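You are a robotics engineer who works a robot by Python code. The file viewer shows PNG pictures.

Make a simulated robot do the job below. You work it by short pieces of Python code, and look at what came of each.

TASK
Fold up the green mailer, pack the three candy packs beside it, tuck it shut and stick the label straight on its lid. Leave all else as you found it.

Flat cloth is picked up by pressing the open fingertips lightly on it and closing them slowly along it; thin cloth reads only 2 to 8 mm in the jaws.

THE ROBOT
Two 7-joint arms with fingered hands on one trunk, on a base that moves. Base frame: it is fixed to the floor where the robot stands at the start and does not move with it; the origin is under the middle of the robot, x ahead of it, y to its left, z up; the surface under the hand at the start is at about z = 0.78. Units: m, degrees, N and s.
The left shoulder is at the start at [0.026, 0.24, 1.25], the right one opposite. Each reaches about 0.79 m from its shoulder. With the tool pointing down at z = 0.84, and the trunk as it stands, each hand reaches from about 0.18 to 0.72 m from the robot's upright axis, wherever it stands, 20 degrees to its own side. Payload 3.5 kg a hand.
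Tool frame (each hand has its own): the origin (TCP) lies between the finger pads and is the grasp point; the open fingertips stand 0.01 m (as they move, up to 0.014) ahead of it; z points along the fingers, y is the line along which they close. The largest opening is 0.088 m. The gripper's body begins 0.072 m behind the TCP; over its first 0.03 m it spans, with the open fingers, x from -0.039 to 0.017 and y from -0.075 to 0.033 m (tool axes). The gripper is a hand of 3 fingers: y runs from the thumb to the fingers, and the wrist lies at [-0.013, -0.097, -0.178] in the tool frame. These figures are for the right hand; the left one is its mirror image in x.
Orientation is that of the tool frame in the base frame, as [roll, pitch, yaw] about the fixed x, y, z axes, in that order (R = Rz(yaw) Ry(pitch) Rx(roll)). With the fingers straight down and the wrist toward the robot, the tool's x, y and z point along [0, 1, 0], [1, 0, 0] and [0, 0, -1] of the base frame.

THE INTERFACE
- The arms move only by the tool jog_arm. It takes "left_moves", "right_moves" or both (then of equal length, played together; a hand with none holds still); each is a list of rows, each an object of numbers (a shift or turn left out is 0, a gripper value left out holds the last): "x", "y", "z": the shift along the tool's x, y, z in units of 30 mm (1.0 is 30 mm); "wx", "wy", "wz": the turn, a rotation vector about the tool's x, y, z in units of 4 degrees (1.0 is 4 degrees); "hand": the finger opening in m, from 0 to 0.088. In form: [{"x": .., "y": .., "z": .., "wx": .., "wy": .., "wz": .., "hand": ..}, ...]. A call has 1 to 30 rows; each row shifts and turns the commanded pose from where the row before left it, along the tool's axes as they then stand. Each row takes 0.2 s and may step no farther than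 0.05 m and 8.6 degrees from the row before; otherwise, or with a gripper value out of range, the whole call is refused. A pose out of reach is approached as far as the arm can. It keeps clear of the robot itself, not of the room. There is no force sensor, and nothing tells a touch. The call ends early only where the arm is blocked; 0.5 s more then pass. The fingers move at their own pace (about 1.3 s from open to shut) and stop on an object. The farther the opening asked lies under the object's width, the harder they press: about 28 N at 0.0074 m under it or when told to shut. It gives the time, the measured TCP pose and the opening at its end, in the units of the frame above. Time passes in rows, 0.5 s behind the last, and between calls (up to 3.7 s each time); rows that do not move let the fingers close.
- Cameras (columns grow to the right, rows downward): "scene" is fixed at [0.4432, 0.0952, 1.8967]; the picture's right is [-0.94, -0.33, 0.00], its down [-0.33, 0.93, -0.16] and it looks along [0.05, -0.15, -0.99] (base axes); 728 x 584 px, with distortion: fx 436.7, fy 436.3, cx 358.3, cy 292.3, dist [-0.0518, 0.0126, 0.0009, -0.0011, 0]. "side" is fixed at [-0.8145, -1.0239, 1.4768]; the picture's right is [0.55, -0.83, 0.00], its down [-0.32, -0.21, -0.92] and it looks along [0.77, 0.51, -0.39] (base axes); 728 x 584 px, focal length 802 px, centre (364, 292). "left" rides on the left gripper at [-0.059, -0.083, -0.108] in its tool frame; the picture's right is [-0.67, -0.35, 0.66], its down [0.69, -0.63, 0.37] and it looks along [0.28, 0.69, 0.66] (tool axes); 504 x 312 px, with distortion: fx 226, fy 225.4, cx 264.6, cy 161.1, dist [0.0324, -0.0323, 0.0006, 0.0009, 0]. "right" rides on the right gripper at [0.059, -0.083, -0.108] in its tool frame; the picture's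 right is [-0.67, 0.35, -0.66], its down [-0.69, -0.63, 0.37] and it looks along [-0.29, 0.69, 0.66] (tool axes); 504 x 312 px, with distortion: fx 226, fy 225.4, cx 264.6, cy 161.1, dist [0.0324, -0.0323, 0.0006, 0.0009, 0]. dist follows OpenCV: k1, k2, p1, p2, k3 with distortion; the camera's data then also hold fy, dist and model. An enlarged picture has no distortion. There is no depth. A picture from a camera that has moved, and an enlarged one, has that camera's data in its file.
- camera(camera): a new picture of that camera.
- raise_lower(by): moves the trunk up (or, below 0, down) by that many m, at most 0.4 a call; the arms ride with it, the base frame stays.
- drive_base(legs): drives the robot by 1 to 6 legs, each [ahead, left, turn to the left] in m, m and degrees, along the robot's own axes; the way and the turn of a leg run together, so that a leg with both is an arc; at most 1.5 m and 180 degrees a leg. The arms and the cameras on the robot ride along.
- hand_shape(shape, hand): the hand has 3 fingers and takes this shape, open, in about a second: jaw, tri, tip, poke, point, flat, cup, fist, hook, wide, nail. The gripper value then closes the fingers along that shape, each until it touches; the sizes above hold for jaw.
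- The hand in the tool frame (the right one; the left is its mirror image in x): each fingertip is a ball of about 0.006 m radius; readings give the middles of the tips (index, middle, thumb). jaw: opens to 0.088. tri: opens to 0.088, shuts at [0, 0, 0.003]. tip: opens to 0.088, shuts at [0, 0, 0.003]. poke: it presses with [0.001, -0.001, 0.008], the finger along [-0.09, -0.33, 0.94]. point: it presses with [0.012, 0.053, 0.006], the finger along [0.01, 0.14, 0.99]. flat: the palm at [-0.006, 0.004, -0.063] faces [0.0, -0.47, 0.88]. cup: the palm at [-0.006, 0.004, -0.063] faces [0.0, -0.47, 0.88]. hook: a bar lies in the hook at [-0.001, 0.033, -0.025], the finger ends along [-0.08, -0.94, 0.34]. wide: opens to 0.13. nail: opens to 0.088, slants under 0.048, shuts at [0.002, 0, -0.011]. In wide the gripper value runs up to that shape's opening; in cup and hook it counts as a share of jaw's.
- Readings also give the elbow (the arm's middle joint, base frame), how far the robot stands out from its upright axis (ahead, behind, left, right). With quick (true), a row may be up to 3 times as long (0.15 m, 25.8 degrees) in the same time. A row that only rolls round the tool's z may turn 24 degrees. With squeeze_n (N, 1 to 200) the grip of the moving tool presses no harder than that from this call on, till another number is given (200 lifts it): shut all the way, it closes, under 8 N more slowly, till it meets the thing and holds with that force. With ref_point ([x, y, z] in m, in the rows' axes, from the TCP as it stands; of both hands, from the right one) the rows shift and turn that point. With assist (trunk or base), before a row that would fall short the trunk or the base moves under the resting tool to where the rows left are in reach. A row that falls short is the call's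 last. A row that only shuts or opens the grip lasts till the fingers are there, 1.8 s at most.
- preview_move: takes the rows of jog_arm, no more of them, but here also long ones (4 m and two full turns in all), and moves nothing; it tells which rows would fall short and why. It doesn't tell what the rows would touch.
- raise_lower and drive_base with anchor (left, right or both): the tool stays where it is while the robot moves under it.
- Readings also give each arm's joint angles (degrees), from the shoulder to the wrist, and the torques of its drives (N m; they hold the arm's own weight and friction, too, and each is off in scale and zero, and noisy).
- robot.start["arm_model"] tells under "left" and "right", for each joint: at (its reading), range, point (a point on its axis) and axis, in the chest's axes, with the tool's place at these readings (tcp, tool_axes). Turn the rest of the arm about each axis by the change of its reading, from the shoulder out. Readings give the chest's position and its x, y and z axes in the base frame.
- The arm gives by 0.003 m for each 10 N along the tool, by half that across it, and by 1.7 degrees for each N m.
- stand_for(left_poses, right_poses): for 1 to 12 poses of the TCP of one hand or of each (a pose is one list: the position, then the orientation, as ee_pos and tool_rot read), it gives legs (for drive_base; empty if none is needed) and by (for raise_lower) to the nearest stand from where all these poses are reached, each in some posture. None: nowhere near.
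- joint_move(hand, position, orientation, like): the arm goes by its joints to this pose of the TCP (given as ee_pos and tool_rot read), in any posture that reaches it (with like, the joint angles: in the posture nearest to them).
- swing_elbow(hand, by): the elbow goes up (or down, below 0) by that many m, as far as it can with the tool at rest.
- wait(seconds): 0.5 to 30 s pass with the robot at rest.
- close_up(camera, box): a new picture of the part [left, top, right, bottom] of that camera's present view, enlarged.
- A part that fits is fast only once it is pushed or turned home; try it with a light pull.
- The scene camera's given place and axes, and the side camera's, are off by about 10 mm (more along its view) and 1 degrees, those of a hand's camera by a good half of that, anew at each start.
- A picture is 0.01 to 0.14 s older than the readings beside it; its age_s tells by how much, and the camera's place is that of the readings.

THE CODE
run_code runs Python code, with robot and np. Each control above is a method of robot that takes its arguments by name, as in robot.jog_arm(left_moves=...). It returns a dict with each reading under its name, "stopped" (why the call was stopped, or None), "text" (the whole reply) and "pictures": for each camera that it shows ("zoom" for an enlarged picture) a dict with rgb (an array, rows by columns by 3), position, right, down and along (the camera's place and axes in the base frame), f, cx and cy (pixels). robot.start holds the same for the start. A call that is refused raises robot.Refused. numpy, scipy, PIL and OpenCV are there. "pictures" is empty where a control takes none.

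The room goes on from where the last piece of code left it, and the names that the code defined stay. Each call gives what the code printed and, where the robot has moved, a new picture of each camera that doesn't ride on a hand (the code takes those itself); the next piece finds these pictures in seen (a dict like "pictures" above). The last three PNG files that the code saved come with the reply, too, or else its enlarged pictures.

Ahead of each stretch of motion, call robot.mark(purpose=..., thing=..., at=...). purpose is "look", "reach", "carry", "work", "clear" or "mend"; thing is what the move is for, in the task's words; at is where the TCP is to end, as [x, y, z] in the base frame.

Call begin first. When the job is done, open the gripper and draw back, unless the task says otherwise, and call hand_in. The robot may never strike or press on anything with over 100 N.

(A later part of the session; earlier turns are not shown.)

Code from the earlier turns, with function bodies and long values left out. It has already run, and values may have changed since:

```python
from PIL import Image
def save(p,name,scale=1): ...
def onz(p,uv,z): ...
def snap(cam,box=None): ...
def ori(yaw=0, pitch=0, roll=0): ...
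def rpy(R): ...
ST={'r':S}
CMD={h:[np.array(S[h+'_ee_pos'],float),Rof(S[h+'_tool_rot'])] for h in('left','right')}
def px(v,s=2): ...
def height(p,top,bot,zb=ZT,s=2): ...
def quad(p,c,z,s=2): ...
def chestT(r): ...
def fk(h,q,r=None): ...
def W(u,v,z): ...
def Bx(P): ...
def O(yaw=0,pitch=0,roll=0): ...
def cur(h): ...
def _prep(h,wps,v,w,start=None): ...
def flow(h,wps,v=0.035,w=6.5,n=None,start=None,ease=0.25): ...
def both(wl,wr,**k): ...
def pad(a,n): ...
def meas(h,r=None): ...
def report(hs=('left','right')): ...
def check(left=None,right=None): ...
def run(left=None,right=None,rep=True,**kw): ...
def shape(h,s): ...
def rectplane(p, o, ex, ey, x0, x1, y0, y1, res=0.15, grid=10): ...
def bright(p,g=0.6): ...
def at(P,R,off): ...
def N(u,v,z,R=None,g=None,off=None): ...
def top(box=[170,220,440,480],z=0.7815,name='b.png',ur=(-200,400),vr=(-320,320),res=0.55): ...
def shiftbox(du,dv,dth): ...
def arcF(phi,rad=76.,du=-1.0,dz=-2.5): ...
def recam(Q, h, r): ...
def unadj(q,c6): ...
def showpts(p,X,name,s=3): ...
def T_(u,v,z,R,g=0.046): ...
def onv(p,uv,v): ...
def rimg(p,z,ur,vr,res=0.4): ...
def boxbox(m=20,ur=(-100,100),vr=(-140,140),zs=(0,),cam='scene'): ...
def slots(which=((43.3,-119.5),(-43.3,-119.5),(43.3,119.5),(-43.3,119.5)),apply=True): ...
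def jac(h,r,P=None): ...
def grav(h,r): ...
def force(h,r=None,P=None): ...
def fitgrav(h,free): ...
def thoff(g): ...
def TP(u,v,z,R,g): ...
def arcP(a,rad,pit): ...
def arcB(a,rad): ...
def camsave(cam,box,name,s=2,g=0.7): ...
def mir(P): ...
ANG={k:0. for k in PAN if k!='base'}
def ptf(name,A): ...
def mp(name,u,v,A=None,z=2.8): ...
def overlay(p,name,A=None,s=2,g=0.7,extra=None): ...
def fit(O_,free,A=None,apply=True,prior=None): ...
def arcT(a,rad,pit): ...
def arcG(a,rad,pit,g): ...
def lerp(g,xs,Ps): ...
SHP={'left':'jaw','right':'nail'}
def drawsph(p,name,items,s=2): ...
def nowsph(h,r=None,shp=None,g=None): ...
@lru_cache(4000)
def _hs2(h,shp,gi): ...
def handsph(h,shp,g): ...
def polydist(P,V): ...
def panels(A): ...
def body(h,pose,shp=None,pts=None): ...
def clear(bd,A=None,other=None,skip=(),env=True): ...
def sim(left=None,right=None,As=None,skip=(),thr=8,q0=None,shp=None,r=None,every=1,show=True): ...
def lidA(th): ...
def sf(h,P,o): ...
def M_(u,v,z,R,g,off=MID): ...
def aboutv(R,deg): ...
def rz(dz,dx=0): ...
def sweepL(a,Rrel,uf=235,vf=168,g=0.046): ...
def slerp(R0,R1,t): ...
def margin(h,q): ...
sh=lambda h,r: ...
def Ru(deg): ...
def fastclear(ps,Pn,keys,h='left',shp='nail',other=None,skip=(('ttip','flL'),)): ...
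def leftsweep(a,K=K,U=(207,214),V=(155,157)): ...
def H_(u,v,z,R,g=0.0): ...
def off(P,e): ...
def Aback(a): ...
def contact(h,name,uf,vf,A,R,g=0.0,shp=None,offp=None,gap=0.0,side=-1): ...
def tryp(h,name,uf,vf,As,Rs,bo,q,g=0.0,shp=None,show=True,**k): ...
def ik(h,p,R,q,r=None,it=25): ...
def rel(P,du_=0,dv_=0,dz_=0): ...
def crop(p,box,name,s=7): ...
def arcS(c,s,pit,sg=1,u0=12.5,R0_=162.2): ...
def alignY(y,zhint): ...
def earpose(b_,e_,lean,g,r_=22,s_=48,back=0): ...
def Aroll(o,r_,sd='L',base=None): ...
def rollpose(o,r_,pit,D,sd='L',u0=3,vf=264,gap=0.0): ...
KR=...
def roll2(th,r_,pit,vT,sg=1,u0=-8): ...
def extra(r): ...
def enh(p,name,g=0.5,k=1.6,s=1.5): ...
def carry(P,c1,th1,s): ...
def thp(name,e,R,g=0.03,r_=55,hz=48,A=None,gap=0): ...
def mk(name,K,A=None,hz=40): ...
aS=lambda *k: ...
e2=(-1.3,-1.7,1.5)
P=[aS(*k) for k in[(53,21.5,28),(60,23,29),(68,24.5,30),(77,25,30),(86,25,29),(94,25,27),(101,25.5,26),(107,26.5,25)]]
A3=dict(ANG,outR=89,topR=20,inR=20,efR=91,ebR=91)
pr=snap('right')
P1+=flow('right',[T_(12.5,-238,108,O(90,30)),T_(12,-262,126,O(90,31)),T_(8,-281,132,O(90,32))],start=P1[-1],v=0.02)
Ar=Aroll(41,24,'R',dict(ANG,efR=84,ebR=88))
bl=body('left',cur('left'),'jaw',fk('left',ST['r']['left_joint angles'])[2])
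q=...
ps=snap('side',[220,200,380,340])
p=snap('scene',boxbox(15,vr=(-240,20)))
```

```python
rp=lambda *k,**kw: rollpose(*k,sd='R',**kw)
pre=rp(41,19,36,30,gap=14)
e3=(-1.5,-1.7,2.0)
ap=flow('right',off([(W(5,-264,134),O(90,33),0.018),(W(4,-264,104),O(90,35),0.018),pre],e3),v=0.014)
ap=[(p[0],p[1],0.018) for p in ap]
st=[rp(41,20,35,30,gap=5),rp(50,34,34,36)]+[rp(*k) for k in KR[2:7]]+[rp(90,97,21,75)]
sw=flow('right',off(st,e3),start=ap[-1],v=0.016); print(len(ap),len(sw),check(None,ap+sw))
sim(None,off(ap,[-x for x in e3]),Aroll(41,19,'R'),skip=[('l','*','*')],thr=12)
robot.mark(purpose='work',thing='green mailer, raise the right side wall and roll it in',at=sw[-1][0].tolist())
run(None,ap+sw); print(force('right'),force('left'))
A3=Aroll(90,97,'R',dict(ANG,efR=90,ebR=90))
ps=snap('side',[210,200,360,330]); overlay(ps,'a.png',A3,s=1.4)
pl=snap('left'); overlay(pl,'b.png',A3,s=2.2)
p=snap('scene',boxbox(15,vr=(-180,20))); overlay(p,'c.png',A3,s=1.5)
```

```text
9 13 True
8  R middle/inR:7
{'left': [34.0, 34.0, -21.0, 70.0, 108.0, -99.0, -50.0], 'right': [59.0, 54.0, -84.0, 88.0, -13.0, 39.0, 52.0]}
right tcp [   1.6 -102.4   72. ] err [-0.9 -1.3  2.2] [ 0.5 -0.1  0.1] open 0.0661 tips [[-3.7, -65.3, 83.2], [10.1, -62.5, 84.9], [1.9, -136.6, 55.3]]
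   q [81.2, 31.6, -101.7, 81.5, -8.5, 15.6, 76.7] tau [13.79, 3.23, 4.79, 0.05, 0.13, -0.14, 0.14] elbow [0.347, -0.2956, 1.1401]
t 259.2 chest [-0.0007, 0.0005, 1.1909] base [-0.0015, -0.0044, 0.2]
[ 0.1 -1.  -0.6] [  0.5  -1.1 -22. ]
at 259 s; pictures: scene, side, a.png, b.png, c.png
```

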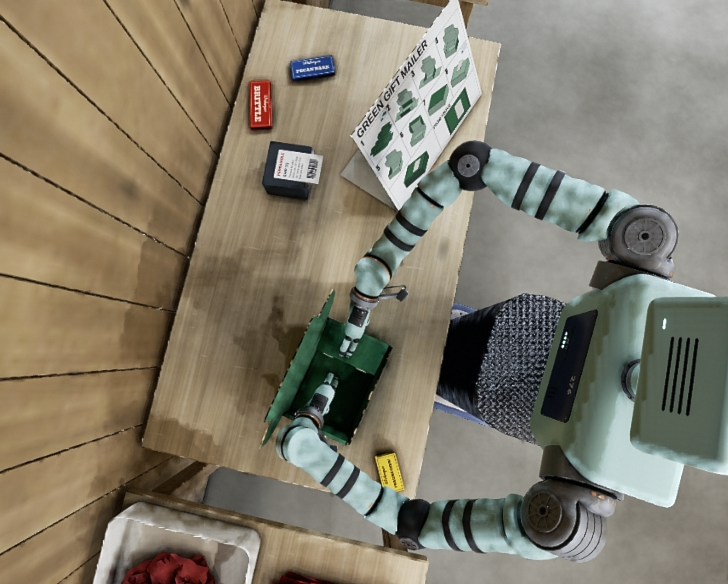

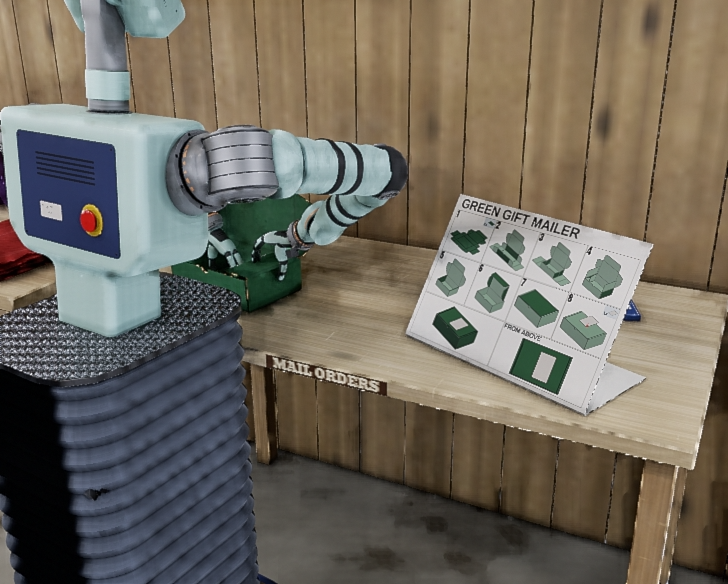

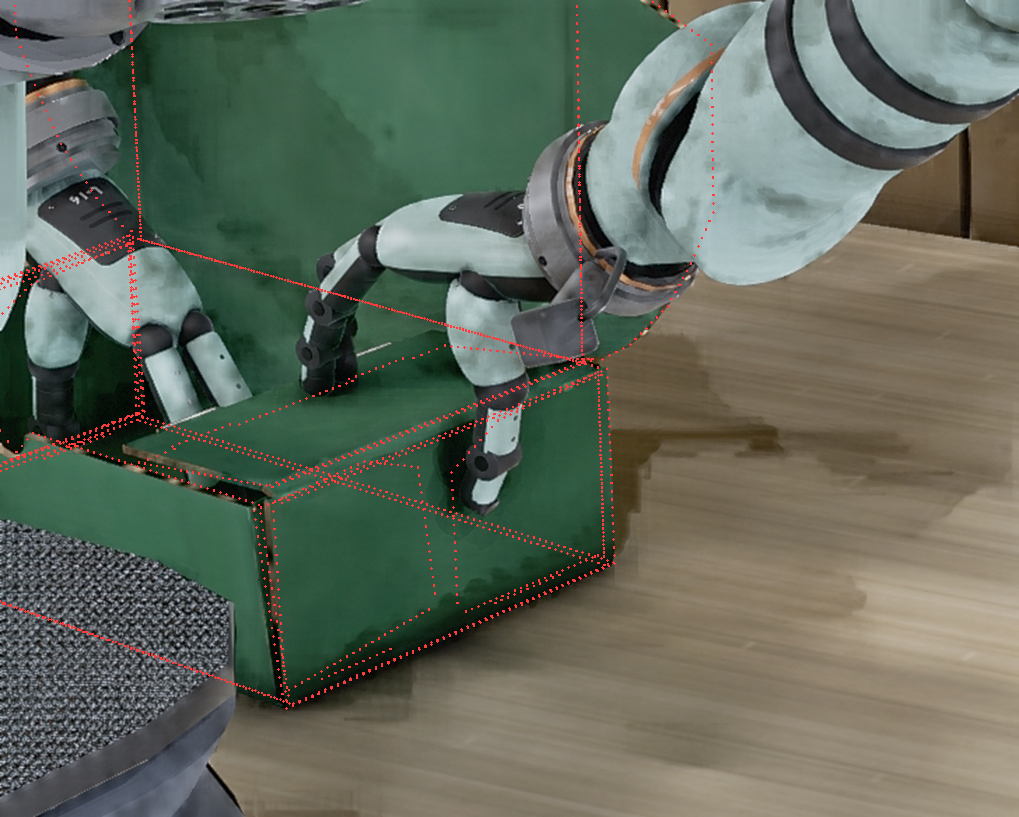

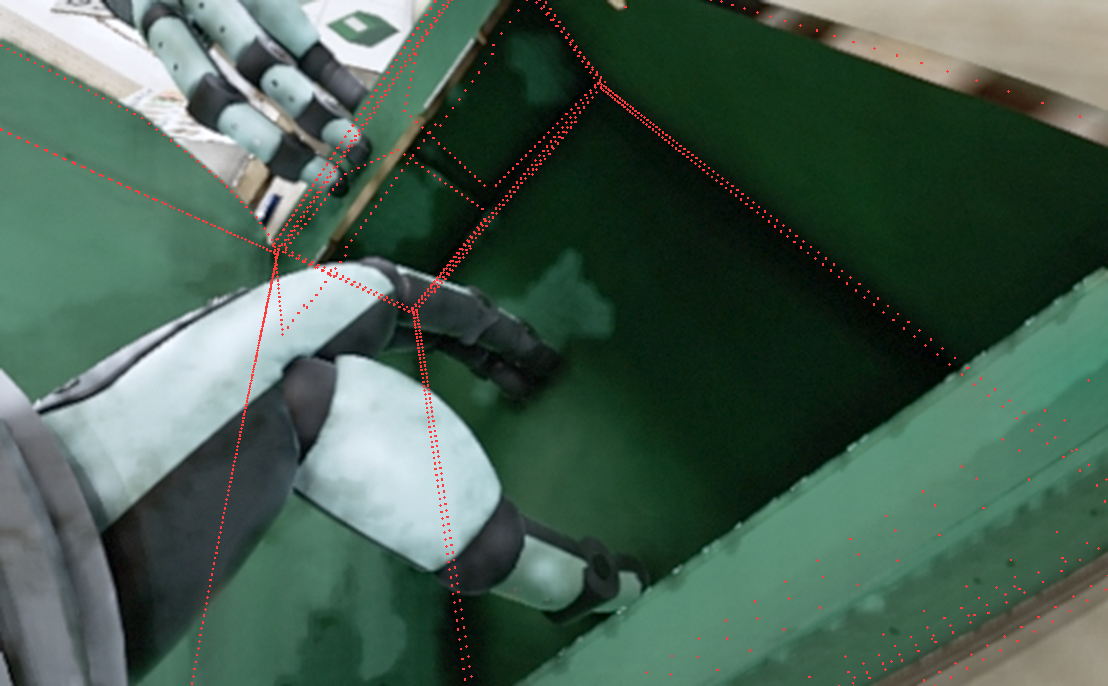

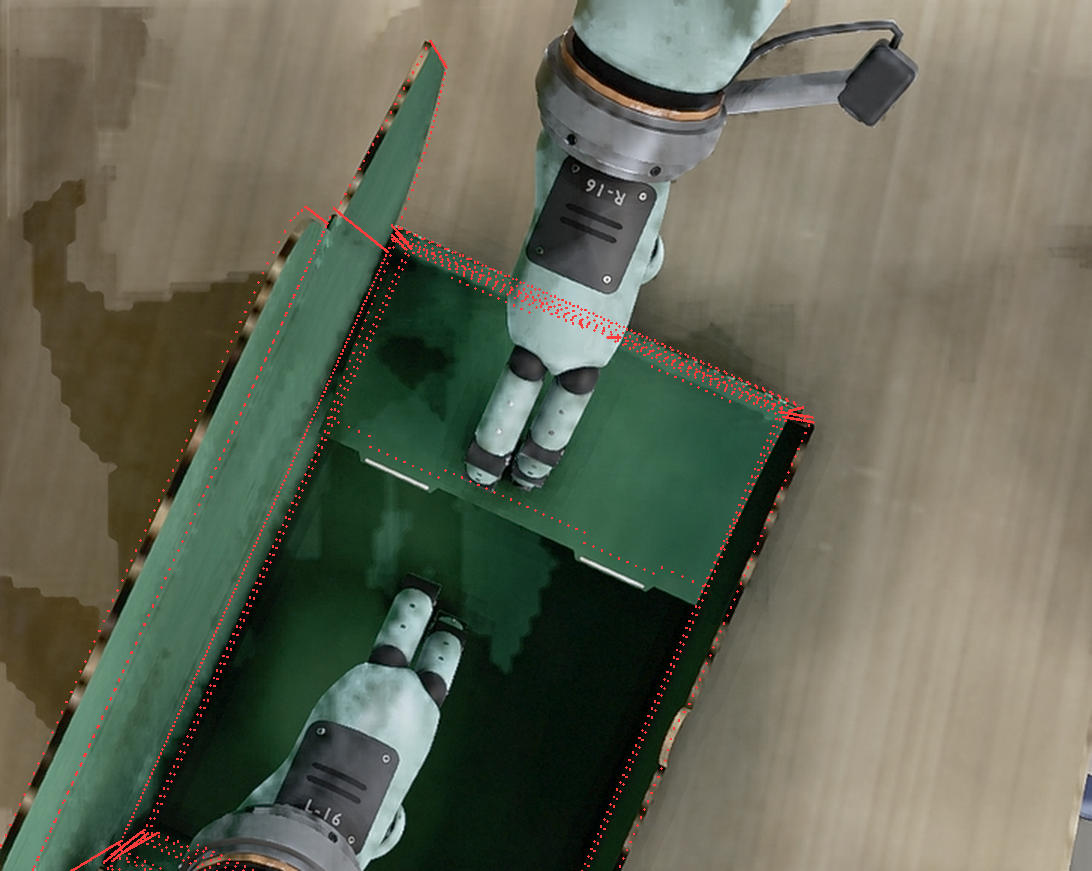

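```python
e3=(-1,-1.4,2.2)
P=off([roll2(*k,sg=-1,u0=3) for k in[(9,55,20,137),(17,54,18.5,136),(28,53,16,135.8),(41,52,12,135.8),(55,51,8,135.5),(68,50,4.5,135.3)]],e3)
print([(np.round(Bx(p[0])).tolist(),round(p[2],3)) for p in P],np.round(Bx(CMD['right'][0])))
robot.mark(purpose='work',thing='green mailer, roll the right inner wall down',at=P[-1][0].tolist())
run(None,P); print(force('right'),force('left'))
A3=dict(ANG,topR=90,inR=68,outR=90,efR=90,ebR=90)
ps=snap('side',[210,200,360,330]); overlay(ps,'a.png',A3,s=1.4)
pl=snap('left',[100,0,330,150]); overlay(pl,'b.png',A3,s=2,g=0.5)
p=snap('scene',boxbox(15,vr=(-180,20))); overlay(p,'c.png',A3,s=1.5,g=0.5)
```

```text
[([2.0, -100.0, 63.0], np.float64(0.065)), ([2.0, -100.0, 57.0], np.float64(0.062)), ([2.0, -102.0, 49.0], np.float64(0.057)), ([2.0, -105.0, 42.0], np.float64(0.049)), ([2.0, -109.0, 36.0], np.float64(0.04)), ([2.0, -113.0, 32.0], np.float64(0.029))] [   3. -101.   70.]
right tcp [   1.1 -113.1   32.8] err [-0.9  0.2  0.7] [ 0.3 -0.2  0.2] open 0.0405 tips [[-3.8, -83.9, 31.7], [10.4, -84.1, 33.2], [0.1, -135.0, 29.0]]
   q [94.4, 21.4, -120.8, 76.9, -4.6, 13.4, 89.3] tau [14.78, 4.04, 3.07, -1.86, 0.03, -0.3, 0.1] elbow [0.3597, -0.2309, 1.1871]
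t 260.9 chest [-0.0007, 0.001, 1.1909] base [-0.0015, -0.0044, 0.2]
[ 0.9 -2.2  0.4] [  0.8  -0.2 -22.1]
at 262 s; pictures: scene, side, a.png, b.png, c.png
```

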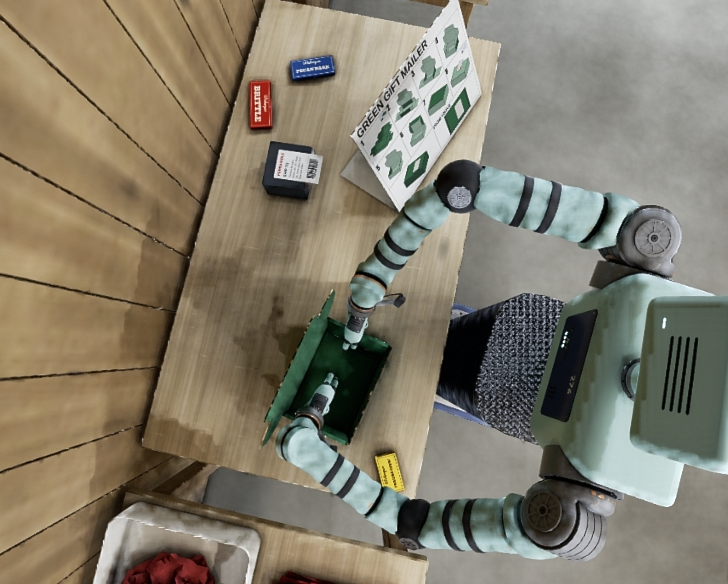

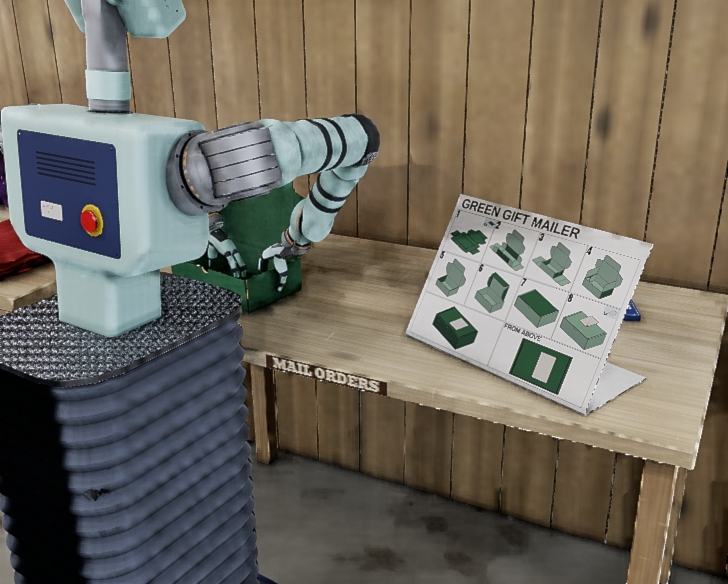

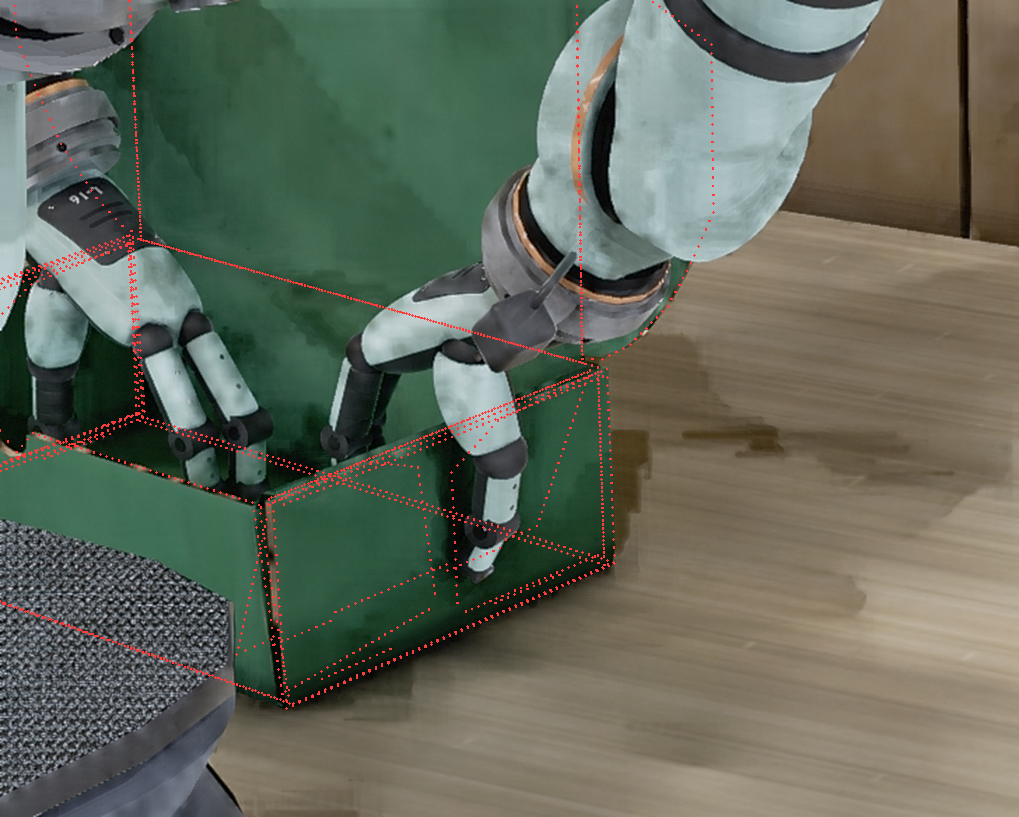

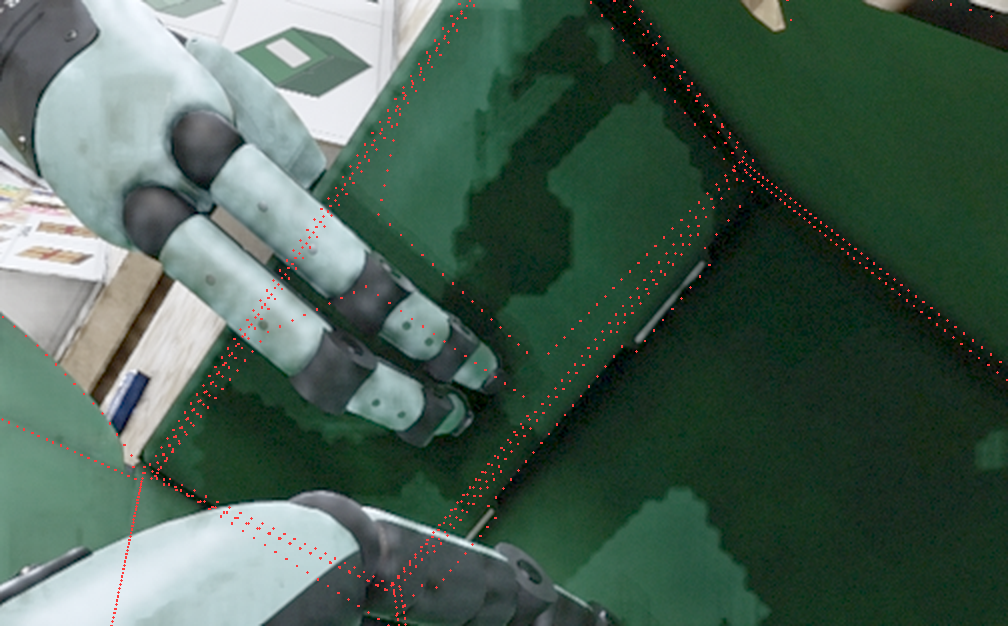

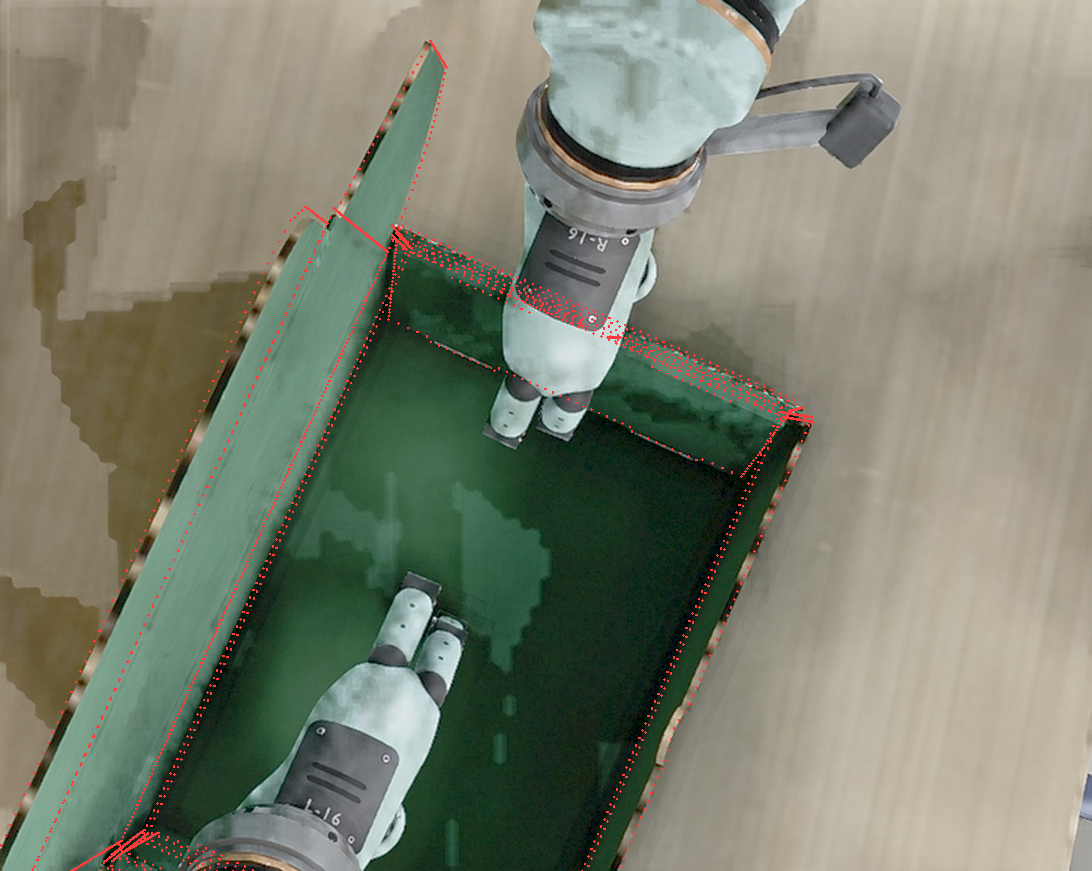

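```python
e3=(-0.9,-0.5,1.3)
P=off([(W(1,-116,33),O(90,4),0.018),(W(1,-118.5,33),O(90,4),0.008),(W(1,-120,33),O(90,4),0.0),(W(1,-121,33),O(90,4),0.0),(W(1,-122,33),O(90,4),0.0),(W(1,-122.7,33),O(90,4),0.0),(W(1,-123.2,33),O(90,4),0.0)],e3)
P+=[P[-1]]*3
robot.mark(purpose='work',thing='green mailer, press the right inner wall out against the ears',at=P[-1][0].tolist())
r_=run(None,P); print(force('right'),force('left'),extra(r_))
A3=dict(ANG,topR=90,inR=90,outR=90,efR=90,ebR=90)
ps=snap('side',[210,220,330,330]); overlay(ps,'a.png',A3,s=1.4)
pl=snap('left',[130,0,300,150]); enh(pl,'b.png',0.5,1.5,2)
p=snap('scene',boxbox(10,vr=(-150,-60))); enh(p,'c.png',0.45,1.3)
```

```text
right tcp [   1.1 -126.2   33.9] err [-0.8 -3.5  2.2] [ 0.2 -0.2  0.1] open 0.0106 tips [[-6.5, -116.3, 32.5], [8.7, -116.6, 32.5], [0.8, -132.1, 33.0]]
   q [94.5, 22.7, -121.4, 78.4, -4.6, 12.8, 89.2] tau [14.55, 1.88, 5.6, -0.51, 0.2, 0.5, 0.13] elbow [0.3615, -0.2354, 1.1887]
t 264.8 chest [-0.0005, -0.0004, 1.1914] base [-0.0015, -0.0045, 0.2]
[-2.6  0.8  2.2] [  1.4  -1.9 -22.9] []
at 265 s; pictures: scene, side, a.png, b.png, c.png
```

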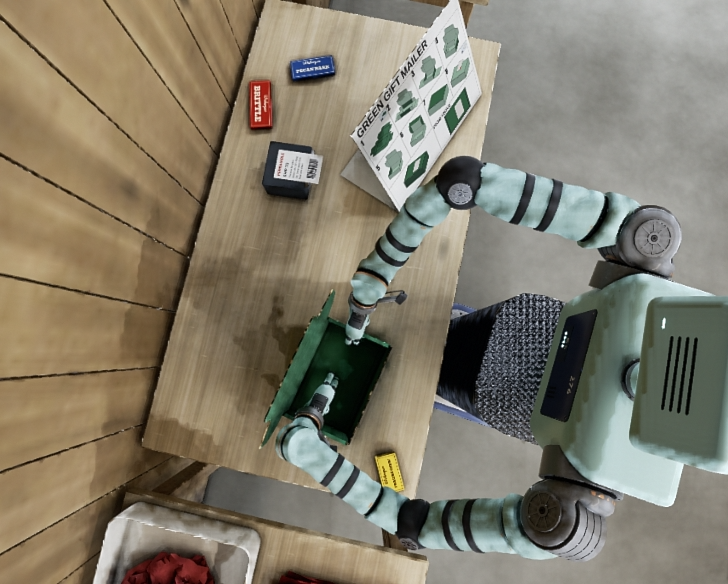

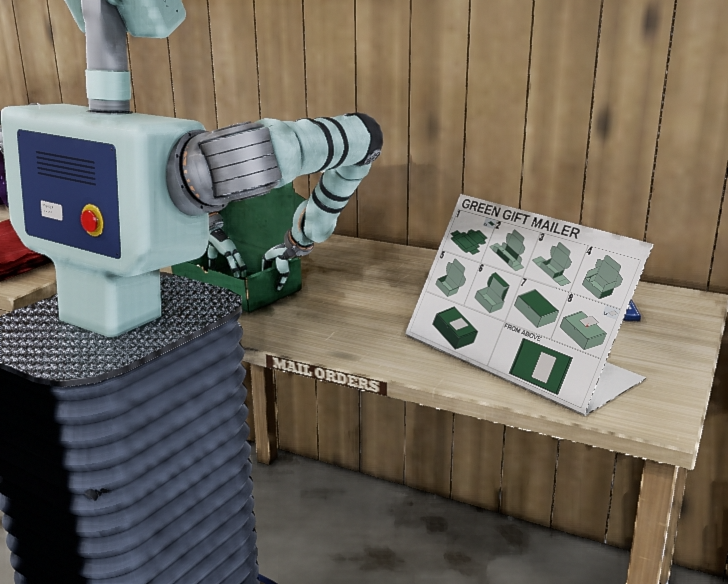

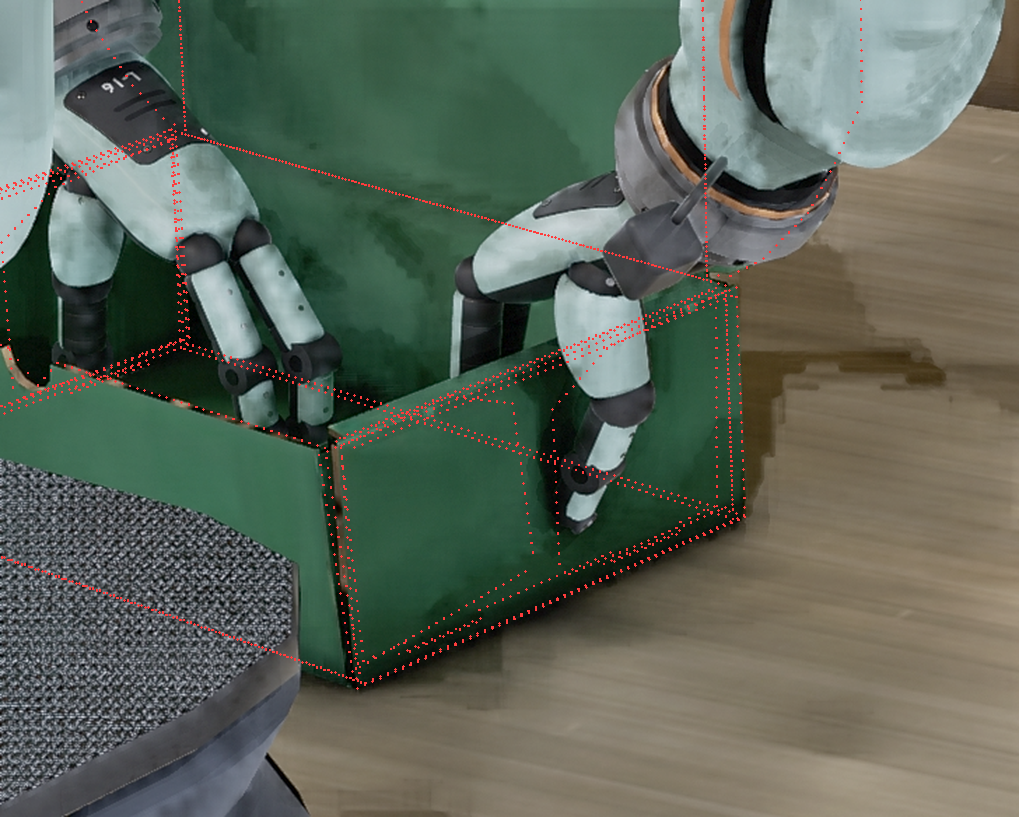

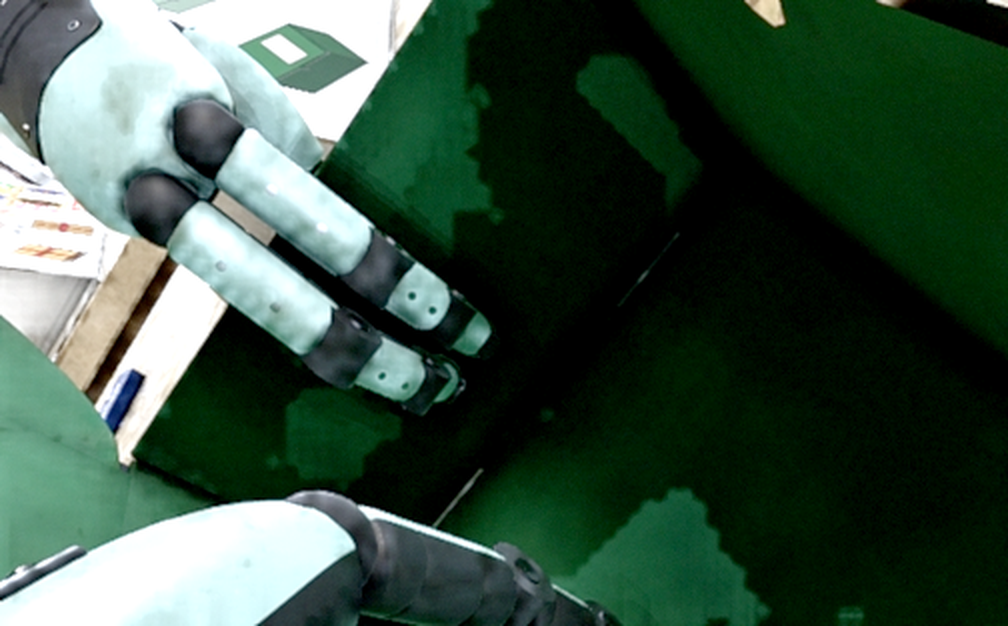

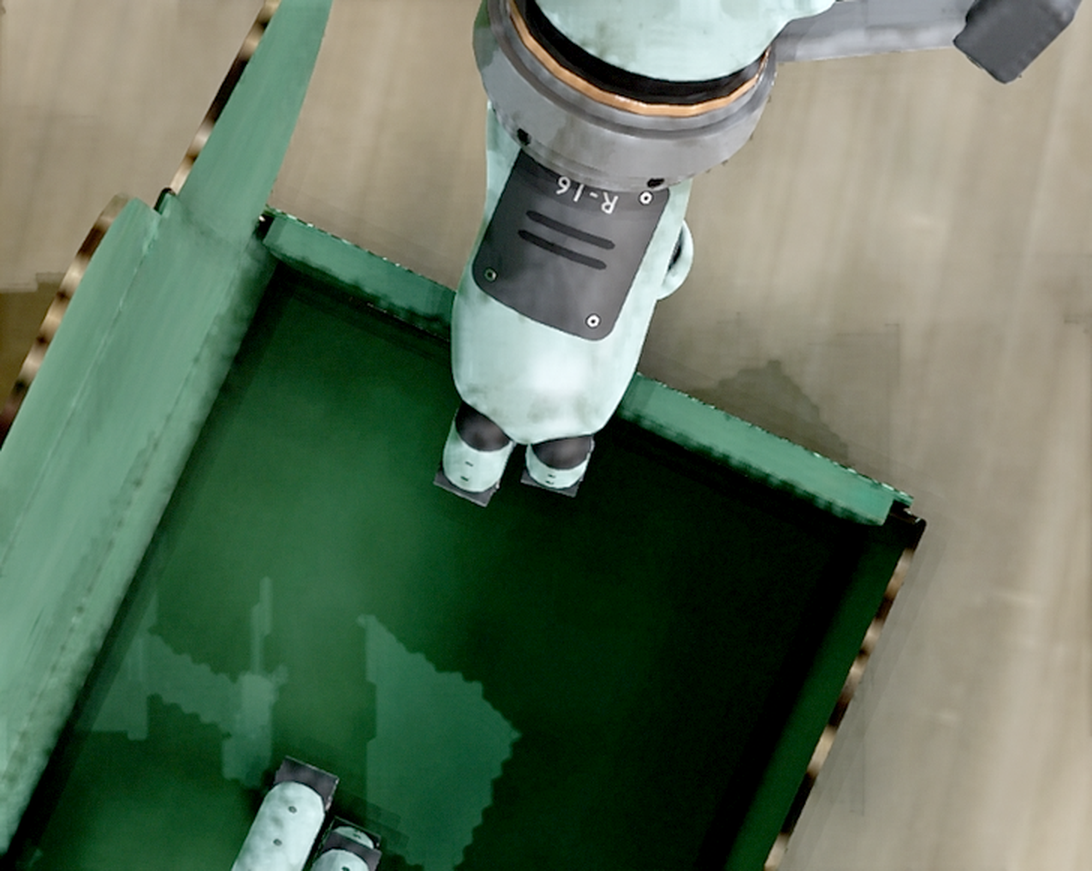

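```python
z0=snap('left',[215,40,265,90]); z1=snap('left',[190,85,240,135])
P=off([(W(1,-123.2,30.5),O(90,2),0.0),(W(1,-123.2,27.5),O(90,0),0.0),(W(1,-123.2,25),O(90,-2),0.0)],(-0.9,-1.5,1.8))
P+=[P[-1]]
robot.mark(purpose='work',thing='green mailer, press the right tabs into their slots',at=P[-1][0].tolist())
r_=run(None,P); print(force('right'),force('left'),extra(r_))
z2=snap('left',[215,40,265,90]); z3=snap('left',[190,85,240,135])
def en(p,g=0.4,k=1.5,o=60): return np.clip((p['rgb']/255.)**g*255*k-o,0,255).astype(np.uint8)
Image.fromarray(np.vstack([np.hstack([en(z0),en(z1)]),np.hstack([en(z2),en(z3)])])).resize((1000,1000)).save('b.png')
ps=snap('side',[230,250,320,320]); save(bright(ps,0.6),'a.png',1.4)
```

```text
right tcp [   1.8 -123.3   31.8] err [-0.1 -1.6  8.6] [ 0.5 -0.1 -0.1] open 0.0112 tips [[-5.6, -114.0, 29.3], [10.5, -114.5, 31.1], [0.6, -130.0, 31.0]]
   q [99.7, 17.2, -127.9, 75.8, -2.9, 14.7, 94.2] tau [9.3, 0.72, 2.17, -0.64, -0.05, -0.28, -0.01] elbow [0.3602, -0.2032, 1.2065]
t 265.7 chest [-0.0031, -0.0007, 1.1918] base [-0.0015, -0.0044, 0.2]
[  0.2   3.7 -13.1] [ -0.4  -1.6 -21.4] []
at 266 s; pictures: scene, side, b.png, a.png
```

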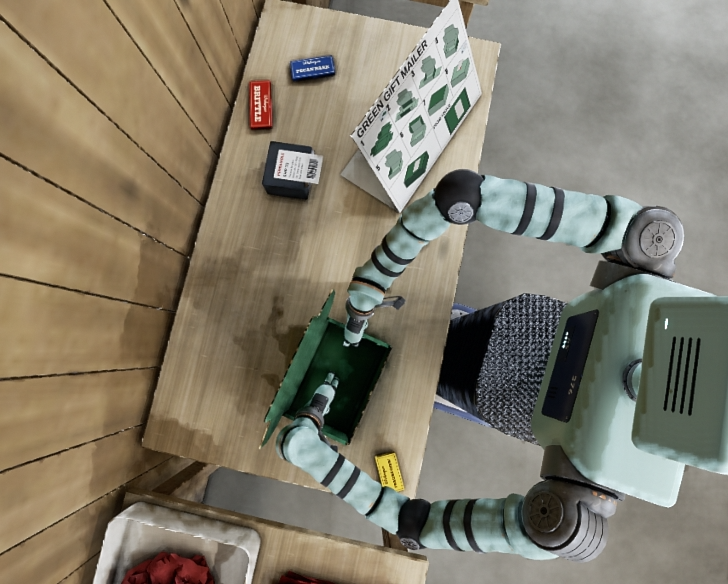

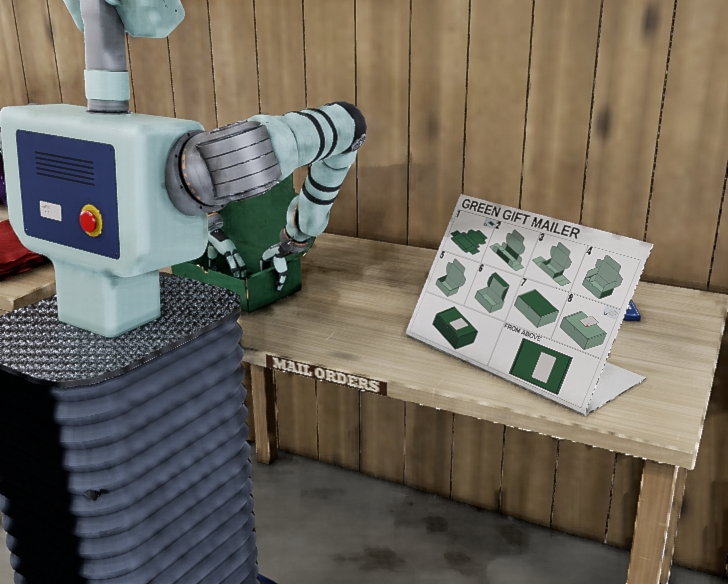

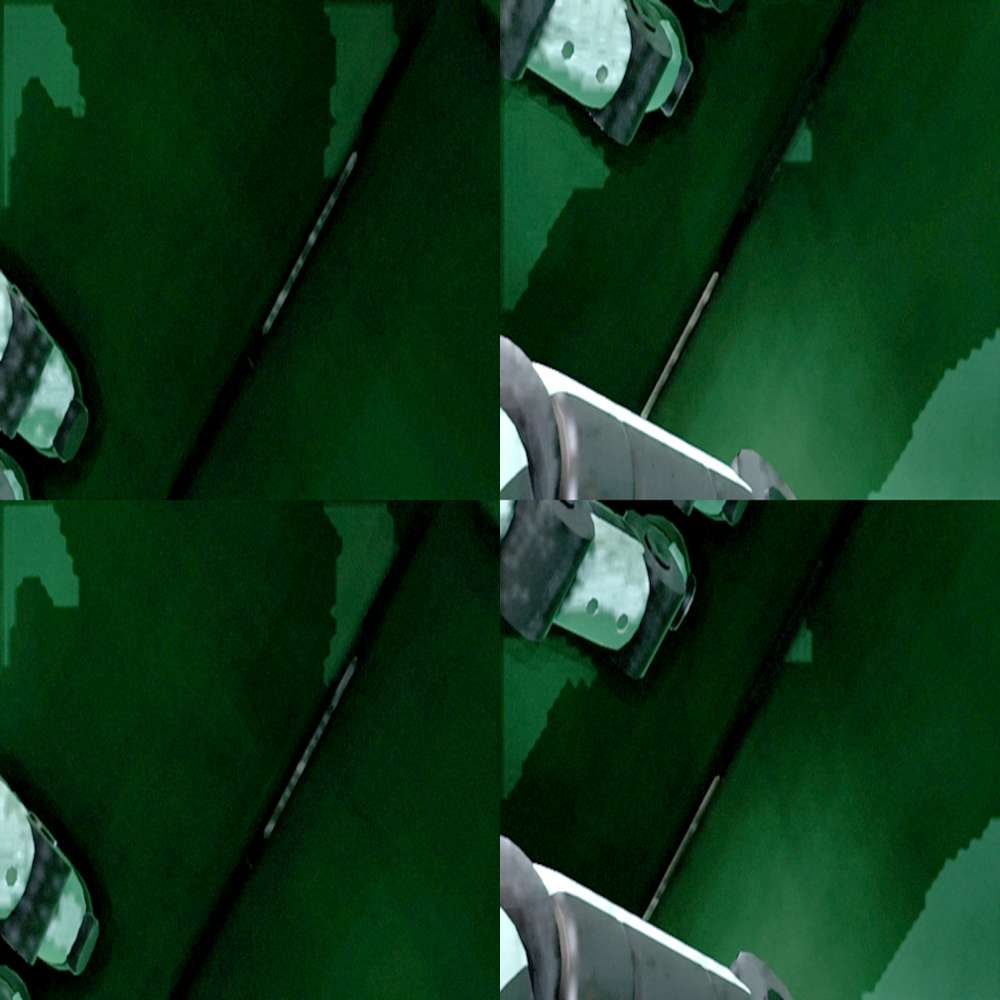

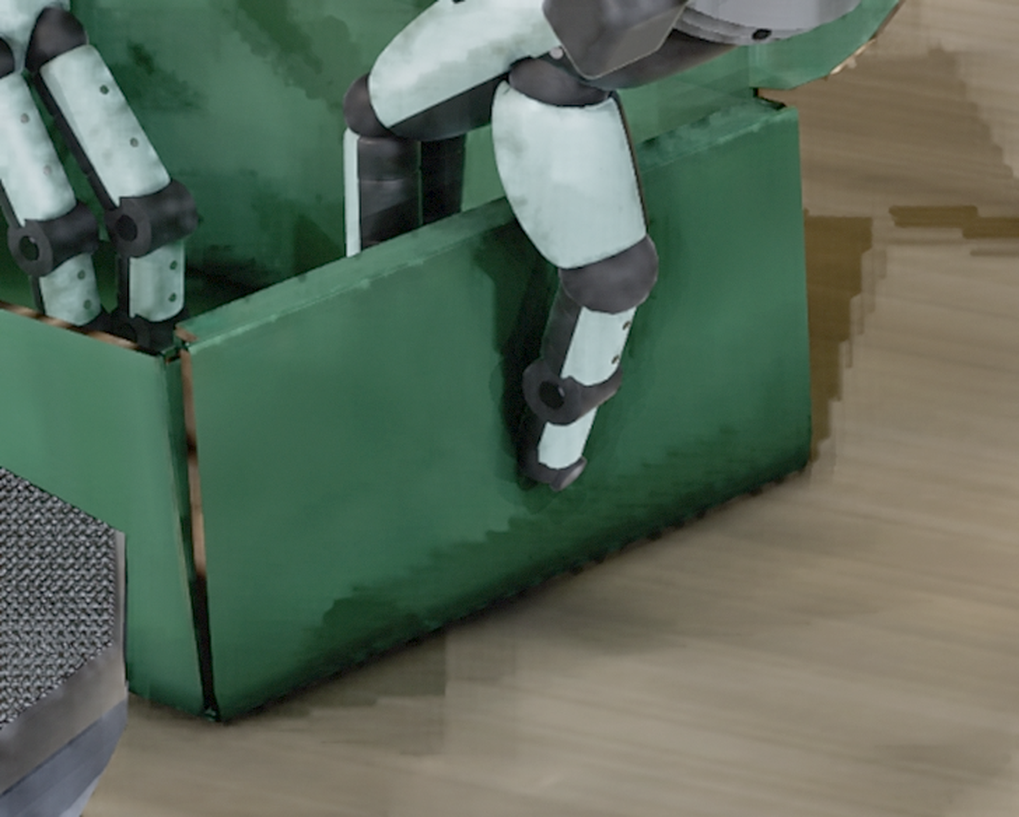

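```python
ANG.update(topR=90,inR=90,outR=90,efR=90,ebR=90)
print(ST['r']['text'])
pY=snap('scene',[360,440,420,505]); save(pY,'a.png',1.3)
pB=snap('scene',[230,0,500,215]); save(pB,'b.png',1.6)
pl=snap('left'); save(bright(pl,0.8),'c.png',2.2)
```

```text
time_s: 265.7
left_ee_pos: [0.479, 0.2189, 0.7922]
left_tool_rot: [179.5, -0.4, -3.3]
left_gripper_width: 0.0655
left_shape: jaw
left_fingertips: [[-0.0043, 0.0397, 0.0029], [0.009, 0.0391, 0.0023], [0.0007, -0.042, 0.0021]]
left_joint angles: [34.3, 34.5, -21.0, 73.5, 108.3, -99.4, -47.9]
left_joint torques: [3.23, 3.05, -1.92, -0.56, -1.42, -0.94, -0.12]
left_elbow: [0.2189, 0.3824, 0.9823]
right_ee_pos: [0.4609, 0.051, 0.8111]
right_tool_rot: [-178.5, 0.1, 174.9]
right_gripper_width: 0.0112
right_shape: jaw
right_fingertips: [[0.0074, 0.0094, 0.0022], [-0.0087, 0.0089, 0.0005], [0.0012, -0.0066, 0.001]]
right_joint angles: [99.7, 17.2, -127.9, 75.8, -2.9, 14.7, 94.2]
right_joint torques: [9.3, 0.72, 2.17, -0.64, -0.05, -0.28, -0.01]
right_elbow: [0.3602, -0.2032, 1.2065]
right joints allow a turn about the tool's z of: [100.0, -60.0]
trunk travel left (down, up): [-0.267, 0.188]
robot x, y, heading: [-0.0015, -0.0044, 0.2]
stands out: [0.555, 0.23, 0.455, 0.303]
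chest position: [-0.0031, -0.0007, 1.1918]
chest axes: [[0.9957, -0.0001, -0.0931], [0.0001, 1.0, 0.0004], [0.0931, -0.0004, 0.9957]]
at 266 s; pictures: a.png, b.png, c.png
```

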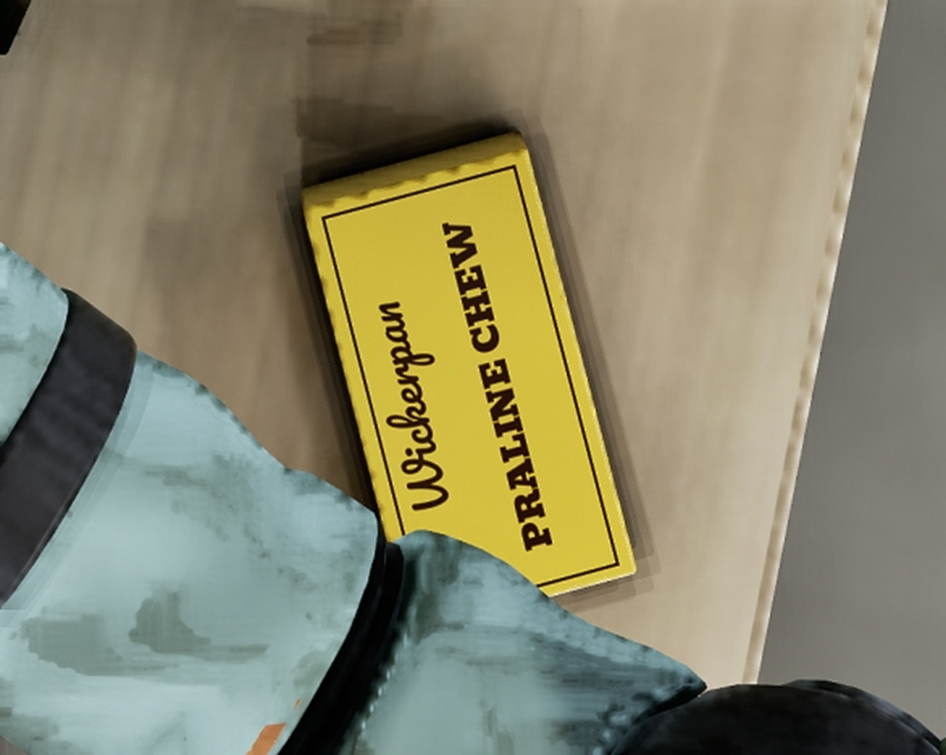

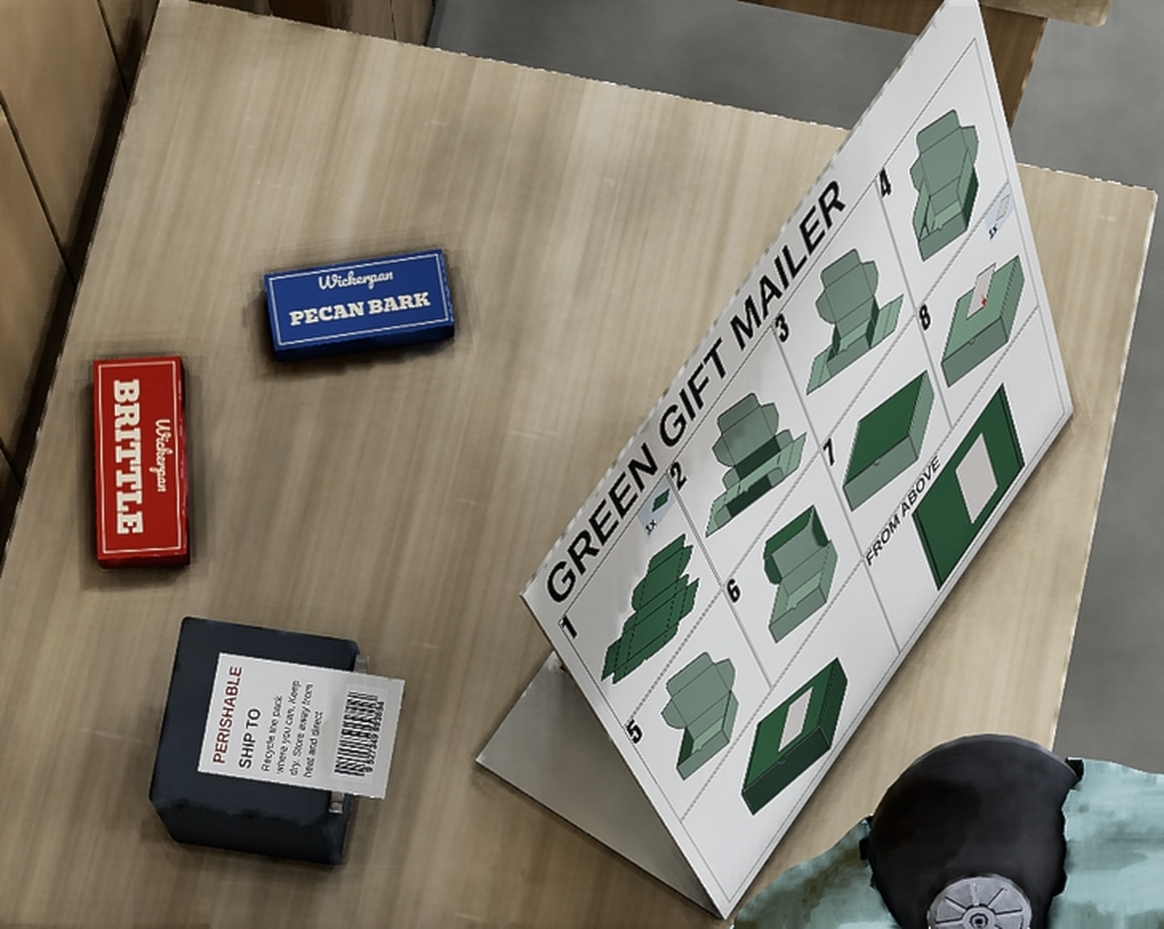

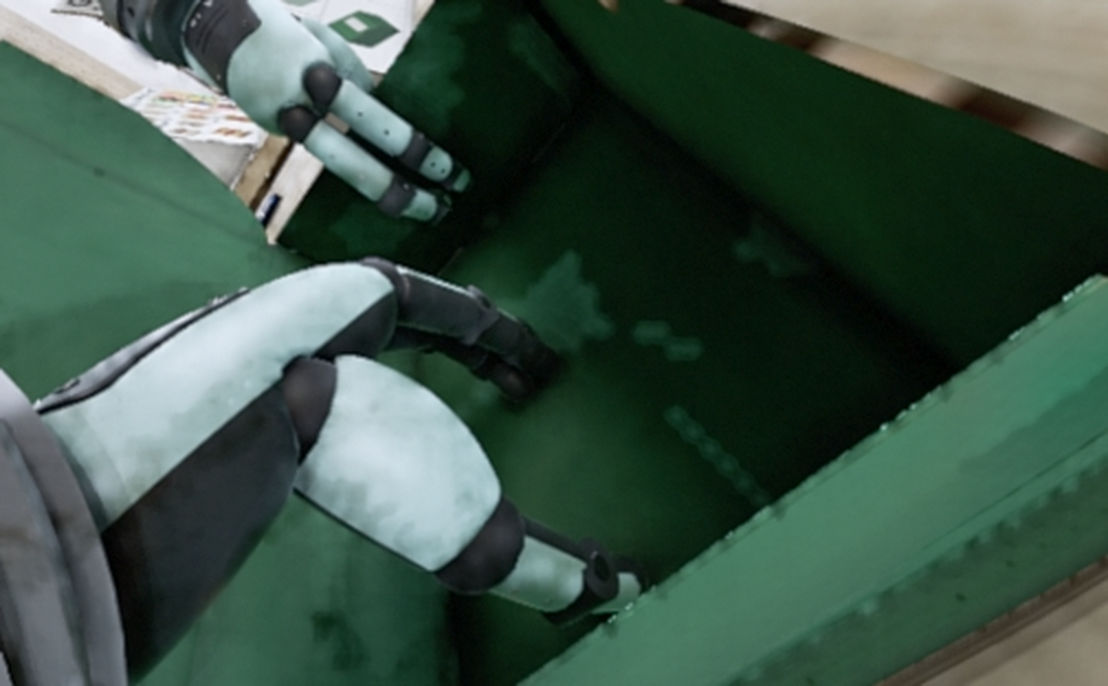

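```python
pT=snap('scene',[300,0,520,60]); save(bright(pT,0.7),'a.png',1.6)
for z in (0.45,0.75,0.0): print(z,np.round(onz(pB,px([(1105,25),(1048,20),(735,3),(1015,125)],1.6),z),3)[:,:2].tolist())
print(np.round(onz(pB,px([(428,45),(435,0)],1.6),0.0),3))
pl2=snap('left',[0,0,170,120]); save(bright(pl2,1.0),'b.png',2)
def po(p,R): return list(map(float,p))+list(map(float,rpy(R)))
RED=np.array([0.9205,-0.458,0.787]); BLU=np.array([0.822,-0.609,0.787])
for h in('left','right'):
    for nm,P_,yaws in(('red',RED,(22,-158)),('blue',BLU,(117.5,-62.5))):
        for y in yaws:
            r_=robot.stand_for(**{h+'_poses':[po(P_,ori(y,0))]}); print(h,nm,y,r_['text'][:200].replace('\n',' | '))
```

```text
0.45 [[0.399, -1.293], [0.449, -1.282], [0.718, -1.208], [0.447, -1.173]]
0.75 [[0.408, -1.006], [0.447, -0.997], [0.661, -0.939], [0.445, -0.911]]
0.0 [[0.386, -1.724], [0.451, -1.709], [0.804, -1.612], [0.448, -1.567]]
[[ 1.125 -1.446  0.   ]
 [ 1.137 -1.503  0.   ]]
left red 22 legs: [[0.15, -0.6, 0.0], [0.0, 0.0, -60.0]] | by: -0.1
left red -158 legs: None | by: None
left blue 117.5 legs: [[0.15, -0.6, 0.0], [0.0, 0.0, -60.0]] | by: -0.1
left blue -62.5 legs: [[0.15, -0.6, 0.0], [0.0, 0.0, -30.0]] | by: -0.1
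right red 22 legs: [[0.15, -0.6, 0.0], [0.0, 0.0, 60.0]] | by: -0.1
right red -158 legs: None | by: None
right blue 117.5 legs: [[0.15, -0.6, 0.0], [0.0, 0.0, 60.0]] | by: -0.1
right blue -62.5 legs: [[0.075, -0.3, 0.0], [0.0, 0.0, 30.0]] | by: -0.2
at 266 s; pictures: scene, side, a.png, b.png
```

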